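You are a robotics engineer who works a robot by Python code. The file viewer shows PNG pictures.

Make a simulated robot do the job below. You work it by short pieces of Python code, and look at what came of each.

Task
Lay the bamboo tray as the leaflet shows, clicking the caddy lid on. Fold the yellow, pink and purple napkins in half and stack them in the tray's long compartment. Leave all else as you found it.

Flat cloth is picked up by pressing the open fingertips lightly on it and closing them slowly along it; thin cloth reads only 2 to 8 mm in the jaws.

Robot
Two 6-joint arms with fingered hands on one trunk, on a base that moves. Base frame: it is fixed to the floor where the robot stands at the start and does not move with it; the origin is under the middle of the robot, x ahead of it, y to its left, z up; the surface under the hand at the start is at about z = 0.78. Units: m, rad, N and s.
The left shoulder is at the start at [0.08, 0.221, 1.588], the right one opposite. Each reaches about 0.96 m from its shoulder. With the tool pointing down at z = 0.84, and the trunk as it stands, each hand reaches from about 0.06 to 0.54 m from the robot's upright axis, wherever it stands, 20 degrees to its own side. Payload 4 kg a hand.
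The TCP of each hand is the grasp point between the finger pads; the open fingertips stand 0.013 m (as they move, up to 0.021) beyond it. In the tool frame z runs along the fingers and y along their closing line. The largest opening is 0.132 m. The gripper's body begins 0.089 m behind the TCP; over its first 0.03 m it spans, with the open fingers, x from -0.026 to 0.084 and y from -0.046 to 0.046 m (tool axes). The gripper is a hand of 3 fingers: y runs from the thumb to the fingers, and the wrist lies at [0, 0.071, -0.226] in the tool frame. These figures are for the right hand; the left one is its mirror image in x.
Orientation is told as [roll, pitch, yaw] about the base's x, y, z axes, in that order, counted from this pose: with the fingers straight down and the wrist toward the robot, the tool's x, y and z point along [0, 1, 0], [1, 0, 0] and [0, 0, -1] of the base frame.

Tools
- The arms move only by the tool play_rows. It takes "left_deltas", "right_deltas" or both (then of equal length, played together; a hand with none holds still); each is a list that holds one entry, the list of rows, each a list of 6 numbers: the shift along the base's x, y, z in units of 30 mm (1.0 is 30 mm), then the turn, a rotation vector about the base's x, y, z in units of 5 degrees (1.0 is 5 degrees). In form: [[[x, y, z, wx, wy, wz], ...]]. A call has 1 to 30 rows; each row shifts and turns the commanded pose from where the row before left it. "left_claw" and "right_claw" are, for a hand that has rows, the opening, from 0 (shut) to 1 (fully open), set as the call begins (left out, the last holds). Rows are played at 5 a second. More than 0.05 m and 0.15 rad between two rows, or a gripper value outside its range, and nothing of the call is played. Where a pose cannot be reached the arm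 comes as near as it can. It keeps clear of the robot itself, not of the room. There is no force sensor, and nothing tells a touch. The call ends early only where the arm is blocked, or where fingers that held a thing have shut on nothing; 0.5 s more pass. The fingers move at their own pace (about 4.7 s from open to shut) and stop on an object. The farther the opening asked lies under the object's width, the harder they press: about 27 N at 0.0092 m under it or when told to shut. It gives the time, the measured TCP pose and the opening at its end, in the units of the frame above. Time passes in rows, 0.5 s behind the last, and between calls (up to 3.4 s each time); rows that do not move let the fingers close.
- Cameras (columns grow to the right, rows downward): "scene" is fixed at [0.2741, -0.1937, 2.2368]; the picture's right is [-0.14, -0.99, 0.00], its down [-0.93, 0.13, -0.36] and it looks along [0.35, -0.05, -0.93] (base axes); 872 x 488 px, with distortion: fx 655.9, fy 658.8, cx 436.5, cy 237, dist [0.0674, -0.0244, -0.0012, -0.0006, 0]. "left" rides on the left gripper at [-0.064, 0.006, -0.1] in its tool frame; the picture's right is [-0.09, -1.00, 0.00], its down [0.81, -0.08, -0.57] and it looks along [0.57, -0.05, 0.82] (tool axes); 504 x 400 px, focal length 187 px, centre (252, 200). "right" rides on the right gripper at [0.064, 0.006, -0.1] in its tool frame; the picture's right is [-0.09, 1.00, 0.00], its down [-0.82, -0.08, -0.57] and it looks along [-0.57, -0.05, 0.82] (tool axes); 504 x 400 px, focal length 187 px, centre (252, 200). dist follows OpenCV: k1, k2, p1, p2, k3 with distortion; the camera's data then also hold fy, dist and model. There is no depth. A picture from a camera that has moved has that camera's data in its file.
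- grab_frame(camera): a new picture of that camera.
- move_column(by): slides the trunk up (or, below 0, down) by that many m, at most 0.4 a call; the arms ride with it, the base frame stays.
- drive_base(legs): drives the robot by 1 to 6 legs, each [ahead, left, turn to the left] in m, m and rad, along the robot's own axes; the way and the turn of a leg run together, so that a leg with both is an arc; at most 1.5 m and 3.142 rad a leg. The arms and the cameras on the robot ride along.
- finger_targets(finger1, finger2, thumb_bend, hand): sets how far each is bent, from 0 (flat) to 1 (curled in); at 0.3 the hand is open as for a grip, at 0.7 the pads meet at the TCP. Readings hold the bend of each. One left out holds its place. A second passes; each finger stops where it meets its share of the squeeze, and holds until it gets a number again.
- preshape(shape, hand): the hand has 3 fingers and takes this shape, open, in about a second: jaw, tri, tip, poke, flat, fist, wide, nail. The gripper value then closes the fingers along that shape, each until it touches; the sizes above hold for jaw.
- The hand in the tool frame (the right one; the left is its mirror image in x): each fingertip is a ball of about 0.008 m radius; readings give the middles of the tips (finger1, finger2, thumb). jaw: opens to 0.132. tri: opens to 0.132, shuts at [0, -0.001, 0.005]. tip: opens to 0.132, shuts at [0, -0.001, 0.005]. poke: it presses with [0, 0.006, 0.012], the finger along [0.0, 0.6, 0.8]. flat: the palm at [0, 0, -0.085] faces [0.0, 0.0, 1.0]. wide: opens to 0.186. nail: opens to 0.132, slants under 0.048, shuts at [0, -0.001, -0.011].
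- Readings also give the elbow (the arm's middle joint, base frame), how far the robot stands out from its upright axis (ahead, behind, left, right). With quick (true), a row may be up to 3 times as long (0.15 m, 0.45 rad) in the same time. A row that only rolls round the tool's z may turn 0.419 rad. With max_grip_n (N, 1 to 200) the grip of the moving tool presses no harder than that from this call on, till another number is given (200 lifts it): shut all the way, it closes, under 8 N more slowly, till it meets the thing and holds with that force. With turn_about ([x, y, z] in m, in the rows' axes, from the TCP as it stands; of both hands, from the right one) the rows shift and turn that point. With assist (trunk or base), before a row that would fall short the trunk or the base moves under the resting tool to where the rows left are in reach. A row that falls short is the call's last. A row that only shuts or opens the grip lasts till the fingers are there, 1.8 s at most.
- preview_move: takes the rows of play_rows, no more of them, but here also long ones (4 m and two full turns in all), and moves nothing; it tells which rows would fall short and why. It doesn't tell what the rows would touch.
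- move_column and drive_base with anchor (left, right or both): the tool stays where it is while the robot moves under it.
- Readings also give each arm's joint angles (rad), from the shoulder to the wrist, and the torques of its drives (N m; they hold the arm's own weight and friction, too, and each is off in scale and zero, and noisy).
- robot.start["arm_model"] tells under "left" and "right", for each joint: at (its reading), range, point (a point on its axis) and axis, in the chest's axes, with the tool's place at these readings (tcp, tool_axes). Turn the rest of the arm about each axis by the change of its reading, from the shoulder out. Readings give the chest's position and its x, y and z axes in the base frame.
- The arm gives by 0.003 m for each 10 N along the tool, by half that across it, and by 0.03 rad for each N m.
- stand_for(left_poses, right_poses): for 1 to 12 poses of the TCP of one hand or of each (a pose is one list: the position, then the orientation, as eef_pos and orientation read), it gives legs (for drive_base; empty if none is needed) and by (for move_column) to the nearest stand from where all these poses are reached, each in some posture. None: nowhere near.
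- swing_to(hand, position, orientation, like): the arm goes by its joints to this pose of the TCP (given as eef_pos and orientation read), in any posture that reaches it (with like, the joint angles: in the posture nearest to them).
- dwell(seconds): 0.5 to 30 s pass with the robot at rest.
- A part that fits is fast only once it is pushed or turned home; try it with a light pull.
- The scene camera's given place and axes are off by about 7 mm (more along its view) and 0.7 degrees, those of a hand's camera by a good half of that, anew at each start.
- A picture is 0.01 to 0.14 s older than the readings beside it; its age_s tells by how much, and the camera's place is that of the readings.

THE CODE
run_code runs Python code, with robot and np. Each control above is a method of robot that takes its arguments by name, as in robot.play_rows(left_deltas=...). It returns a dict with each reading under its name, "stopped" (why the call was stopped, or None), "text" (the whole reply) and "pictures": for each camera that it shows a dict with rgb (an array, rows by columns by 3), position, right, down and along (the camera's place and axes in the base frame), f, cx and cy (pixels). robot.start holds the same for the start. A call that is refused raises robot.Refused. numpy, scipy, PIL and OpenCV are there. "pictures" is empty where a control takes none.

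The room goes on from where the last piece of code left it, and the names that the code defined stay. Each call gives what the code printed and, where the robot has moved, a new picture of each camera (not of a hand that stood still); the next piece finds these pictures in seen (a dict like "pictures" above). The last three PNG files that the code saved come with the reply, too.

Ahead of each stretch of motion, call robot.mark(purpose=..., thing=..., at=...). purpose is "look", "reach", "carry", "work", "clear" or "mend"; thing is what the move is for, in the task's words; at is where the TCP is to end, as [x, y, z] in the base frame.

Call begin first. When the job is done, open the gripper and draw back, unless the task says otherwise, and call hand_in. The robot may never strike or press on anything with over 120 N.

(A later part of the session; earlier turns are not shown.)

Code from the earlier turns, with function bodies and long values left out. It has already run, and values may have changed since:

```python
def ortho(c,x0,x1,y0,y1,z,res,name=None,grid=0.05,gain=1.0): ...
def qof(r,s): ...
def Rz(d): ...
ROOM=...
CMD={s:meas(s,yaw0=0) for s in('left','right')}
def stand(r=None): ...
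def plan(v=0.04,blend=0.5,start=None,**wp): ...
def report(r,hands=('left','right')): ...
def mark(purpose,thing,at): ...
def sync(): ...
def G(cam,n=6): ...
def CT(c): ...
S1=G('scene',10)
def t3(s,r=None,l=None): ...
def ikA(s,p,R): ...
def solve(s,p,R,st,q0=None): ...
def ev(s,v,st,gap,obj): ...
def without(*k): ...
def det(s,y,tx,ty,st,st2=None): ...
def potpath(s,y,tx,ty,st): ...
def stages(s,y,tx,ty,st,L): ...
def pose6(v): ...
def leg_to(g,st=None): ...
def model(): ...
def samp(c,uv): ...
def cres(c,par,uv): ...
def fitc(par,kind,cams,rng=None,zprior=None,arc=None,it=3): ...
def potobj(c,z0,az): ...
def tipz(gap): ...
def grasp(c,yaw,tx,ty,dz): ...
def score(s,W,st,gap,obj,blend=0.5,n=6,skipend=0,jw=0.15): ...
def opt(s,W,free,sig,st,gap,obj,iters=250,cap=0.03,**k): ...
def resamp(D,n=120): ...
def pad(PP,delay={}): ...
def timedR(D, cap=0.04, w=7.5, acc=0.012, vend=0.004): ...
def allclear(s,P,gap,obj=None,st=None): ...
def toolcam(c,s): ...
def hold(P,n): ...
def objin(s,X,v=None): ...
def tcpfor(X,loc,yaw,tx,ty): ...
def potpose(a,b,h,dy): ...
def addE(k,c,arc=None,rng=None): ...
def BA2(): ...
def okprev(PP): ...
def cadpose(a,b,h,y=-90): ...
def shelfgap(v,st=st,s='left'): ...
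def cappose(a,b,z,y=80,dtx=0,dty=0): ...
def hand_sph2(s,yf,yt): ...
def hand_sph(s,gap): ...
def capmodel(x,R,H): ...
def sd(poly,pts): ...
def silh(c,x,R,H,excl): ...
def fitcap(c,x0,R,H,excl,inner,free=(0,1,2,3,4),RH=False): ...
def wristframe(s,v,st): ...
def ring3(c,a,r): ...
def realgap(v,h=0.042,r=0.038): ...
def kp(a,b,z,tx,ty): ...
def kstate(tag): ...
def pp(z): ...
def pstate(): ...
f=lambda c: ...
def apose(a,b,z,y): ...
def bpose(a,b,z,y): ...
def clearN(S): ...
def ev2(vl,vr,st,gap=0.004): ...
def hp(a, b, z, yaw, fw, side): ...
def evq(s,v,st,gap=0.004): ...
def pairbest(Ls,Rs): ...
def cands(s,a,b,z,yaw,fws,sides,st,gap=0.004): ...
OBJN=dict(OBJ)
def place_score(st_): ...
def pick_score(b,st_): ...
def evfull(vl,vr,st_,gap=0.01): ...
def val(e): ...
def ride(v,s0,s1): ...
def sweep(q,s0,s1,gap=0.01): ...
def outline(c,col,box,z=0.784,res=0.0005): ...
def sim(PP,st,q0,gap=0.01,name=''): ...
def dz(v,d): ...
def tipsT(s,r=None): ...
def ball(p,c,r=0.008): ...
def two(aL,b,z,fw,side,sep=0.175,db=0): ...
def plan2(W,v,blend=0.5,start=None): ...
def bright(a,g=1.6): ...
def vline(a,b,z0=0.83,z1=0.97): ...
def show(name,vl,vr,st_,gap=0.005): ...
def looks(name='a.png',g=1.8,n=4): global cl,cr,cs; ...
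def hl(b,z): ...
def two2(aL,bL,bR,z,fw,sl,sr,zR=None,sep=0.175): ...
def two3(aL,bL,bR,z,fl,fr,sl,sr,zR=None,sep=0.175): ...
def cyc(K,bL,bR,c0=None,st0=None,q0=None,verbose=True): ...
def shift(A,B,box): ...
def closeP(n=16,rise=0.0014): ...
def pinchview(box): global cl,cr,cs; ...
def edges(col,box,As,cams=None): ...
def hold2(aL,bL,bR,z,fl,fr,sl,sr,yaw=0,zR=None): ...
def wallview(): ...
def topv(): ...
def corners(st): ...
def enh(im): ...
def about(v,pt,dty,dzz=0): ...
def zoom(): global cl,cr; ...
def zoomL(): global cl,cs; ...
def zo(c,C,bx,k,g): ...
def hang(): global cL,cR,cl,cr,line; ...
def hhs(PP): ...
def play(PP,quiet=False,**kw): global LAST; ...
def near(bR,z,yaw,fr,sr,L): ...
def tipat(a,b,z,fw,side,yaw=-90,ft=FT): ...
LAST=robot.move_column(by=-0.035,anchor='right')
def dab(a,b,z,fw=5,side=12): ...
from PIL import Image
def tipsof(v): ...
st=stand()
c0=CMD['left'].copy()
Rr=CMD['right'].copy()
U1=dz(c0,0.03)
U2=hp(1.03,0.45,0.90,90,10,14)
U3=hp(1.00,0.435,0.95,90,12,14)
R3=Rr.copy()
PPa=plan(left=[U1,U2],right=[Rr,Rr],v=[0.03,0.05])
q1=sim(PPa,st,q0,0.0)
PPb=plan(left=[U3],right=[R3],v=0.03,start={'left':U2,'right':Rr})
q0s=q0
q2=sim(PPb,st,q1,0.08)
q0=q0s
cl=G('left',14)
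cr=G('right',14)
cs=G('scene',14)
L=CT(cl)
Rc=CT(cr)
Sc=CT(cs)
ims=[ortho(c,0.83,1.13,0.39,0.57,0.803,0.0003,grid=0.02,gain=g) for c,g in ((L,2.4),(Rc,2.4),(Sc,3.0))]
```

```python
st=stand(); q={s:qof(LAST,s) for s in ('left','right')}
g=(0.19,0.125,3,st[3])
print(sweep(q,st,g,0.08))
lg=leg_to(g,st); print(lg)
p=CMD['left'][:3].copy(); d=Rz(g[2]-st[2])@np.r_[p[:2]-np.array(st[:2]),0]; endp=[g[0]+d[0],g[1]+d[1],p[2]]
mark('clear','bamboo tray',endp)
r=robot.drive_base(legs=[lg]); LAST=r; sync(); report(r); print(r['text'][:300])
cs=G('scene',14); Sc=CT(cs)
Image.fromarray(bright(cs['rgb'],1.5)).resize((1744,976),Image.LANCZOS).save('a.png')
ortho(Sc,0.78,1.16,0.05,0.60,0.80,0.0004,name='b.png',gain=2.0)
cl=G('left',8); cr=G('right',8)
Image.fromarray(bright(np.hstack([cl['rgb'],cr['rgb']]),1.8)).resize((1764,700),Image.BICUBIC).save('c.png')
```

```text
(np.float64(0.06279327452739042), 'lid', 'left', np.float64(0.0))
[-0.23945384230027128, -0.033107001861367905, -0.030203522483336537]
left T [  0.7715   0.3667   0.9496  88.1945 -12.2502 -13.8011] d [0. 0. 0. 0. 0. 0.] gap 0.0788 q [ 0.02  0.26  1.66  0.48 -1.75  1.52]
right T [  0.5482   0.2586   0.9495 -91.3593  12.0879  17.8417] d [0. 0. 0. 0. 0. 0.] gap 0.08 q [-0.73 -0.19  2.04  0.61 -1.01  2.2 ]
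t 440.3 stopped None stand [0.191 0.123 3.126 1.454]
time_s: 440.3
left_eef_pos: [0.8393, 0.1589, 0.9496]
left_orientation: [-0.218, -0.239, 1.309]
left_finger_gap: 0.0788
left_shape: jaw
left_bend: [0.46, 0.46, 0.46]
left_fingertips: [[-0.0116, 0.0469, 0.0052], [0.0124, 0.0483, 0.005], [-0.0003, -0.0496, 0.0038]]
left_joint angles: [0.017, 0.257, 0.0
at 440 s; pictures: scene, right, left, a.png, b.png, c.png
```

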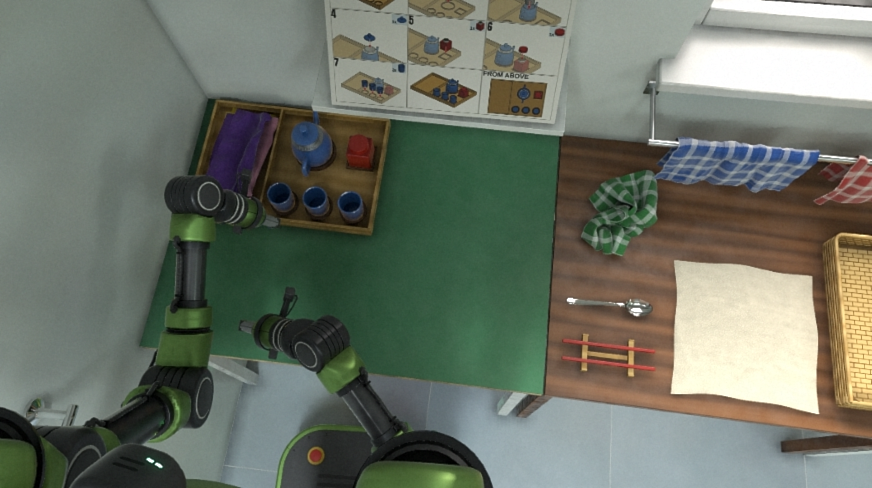

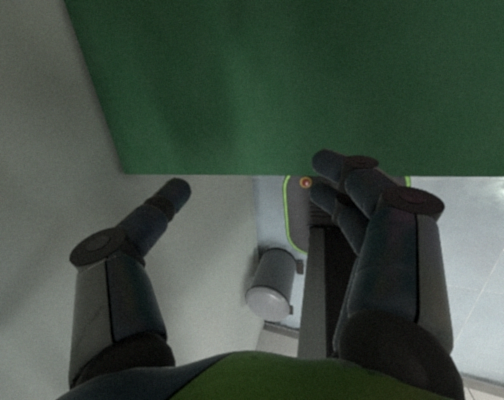

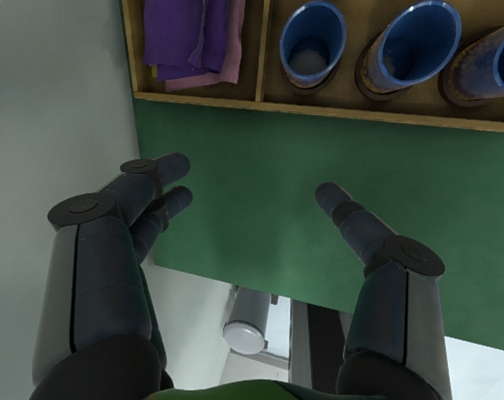

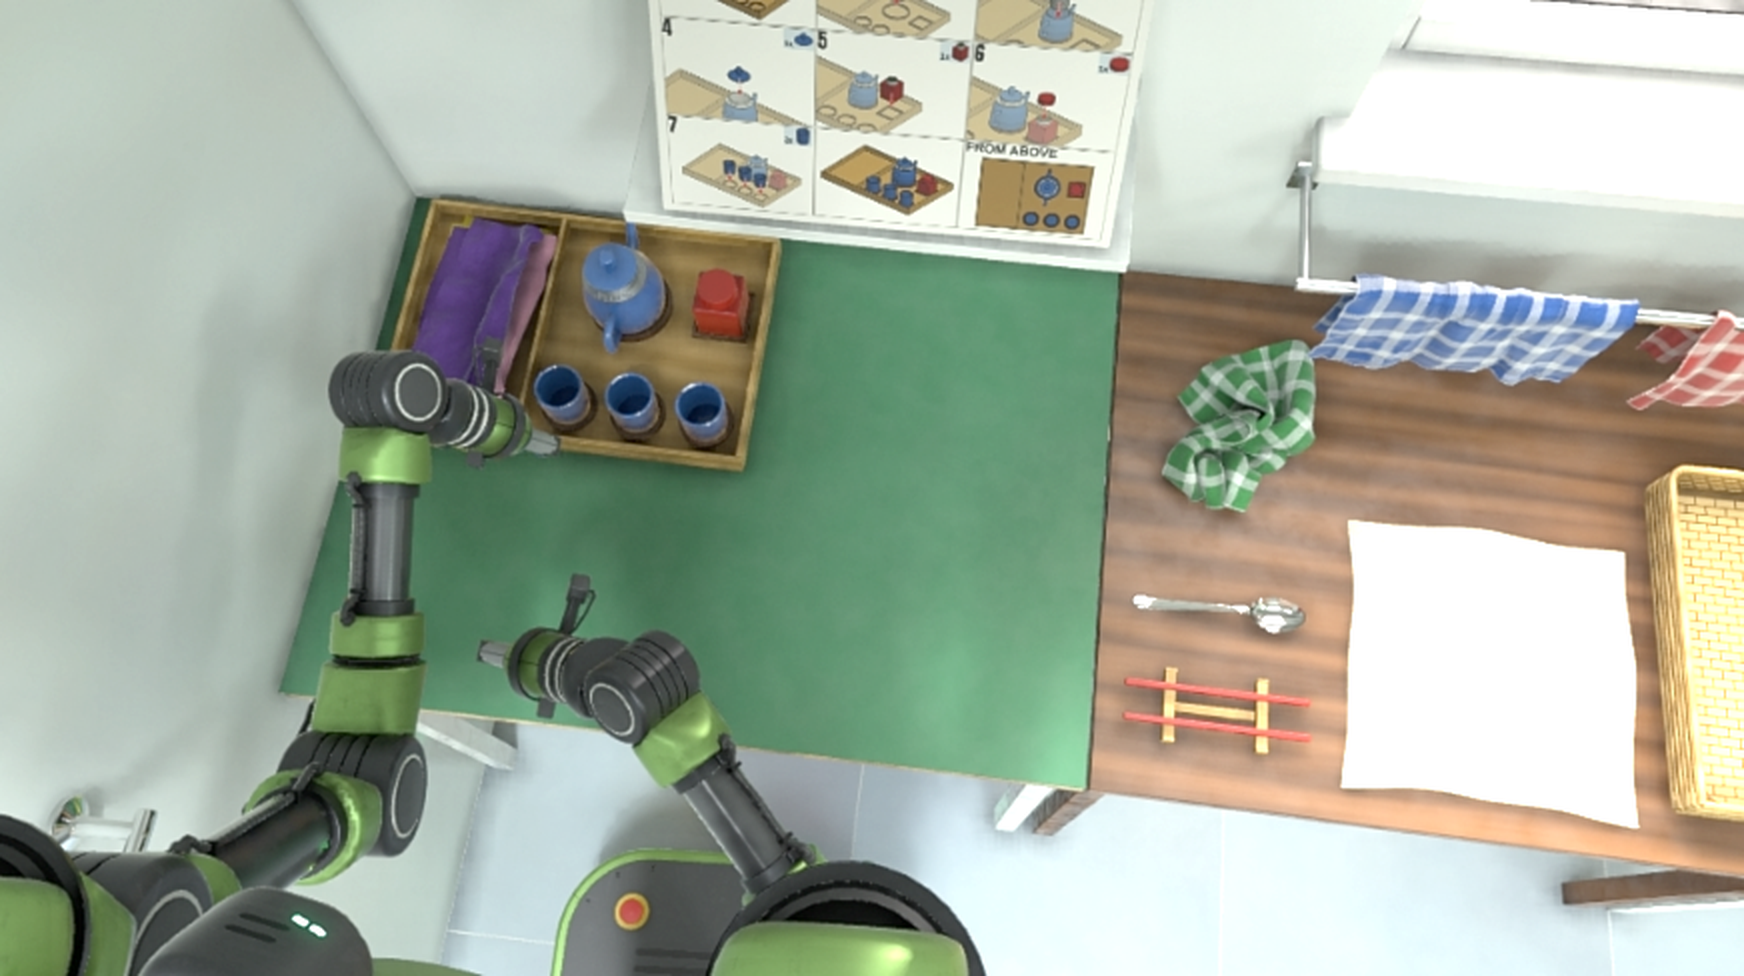

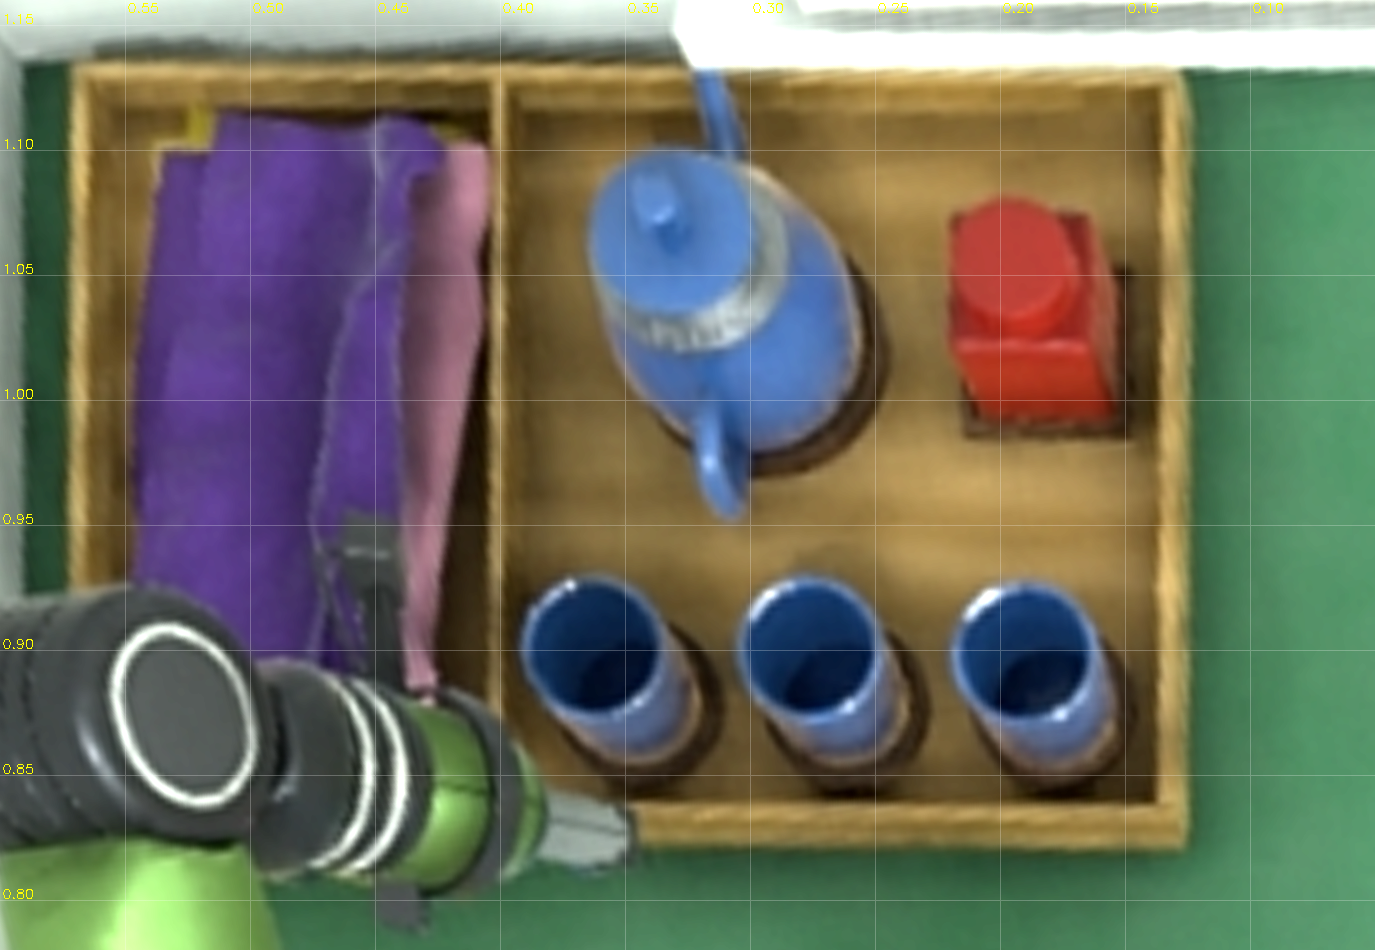

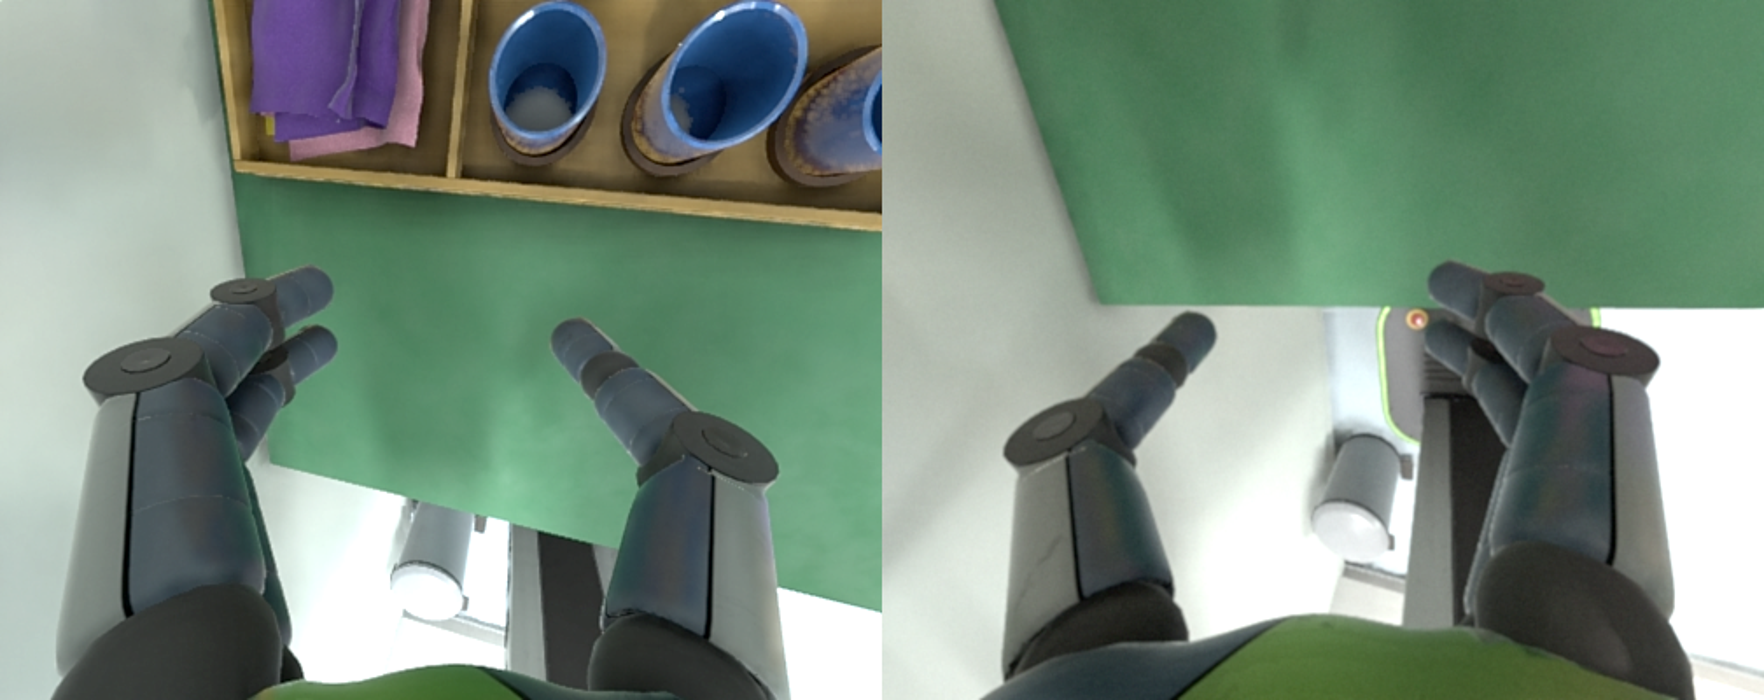

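```python
s1=S1['rgb'] if isinstance(S1,dict) else S1
s1=np.clip(np.asarray(s1),0,255).astype(np.uint8); s2=np.clip(cs['rgb'],0,255).astype(np.uint8)
import cv2
f=lambda x: cv2.GaussianBlur(x.astype(np.float32),(0,0),1.0)
k=np.median(f(s1)[:,600:]/(f(s2)[:,600:]+1e-3),axis=(0,1))
d=np.clip(np.abs(f(s1)-f(s2)*k).max(2)*4,0,255).astype(np.uint8)
Image.fromarray(np.vstack([np.hstack([bright(s1,1.3),bright(s2,1.3)]),np.hstack([np.dstack([d]*3),np.zeros_like(s1)])])).save('a.png')
```

```text
at 440 s; pictures: a.png
```

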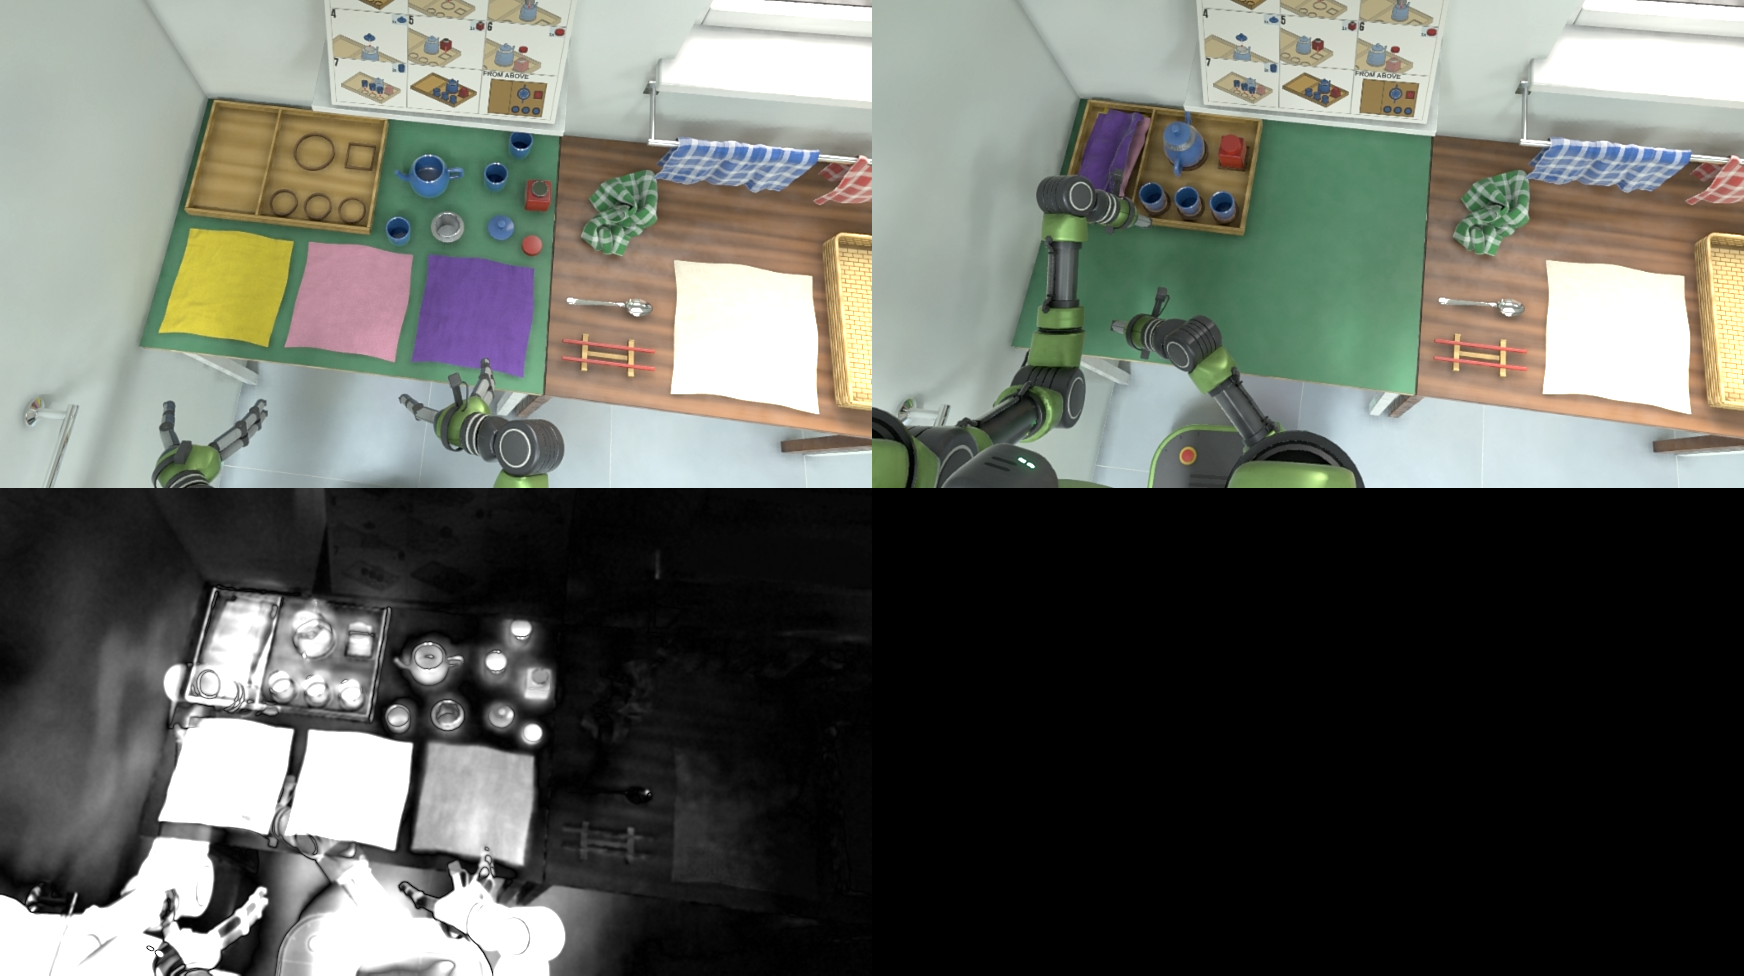

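Request:
hand_in()

```text
Handed in.
```

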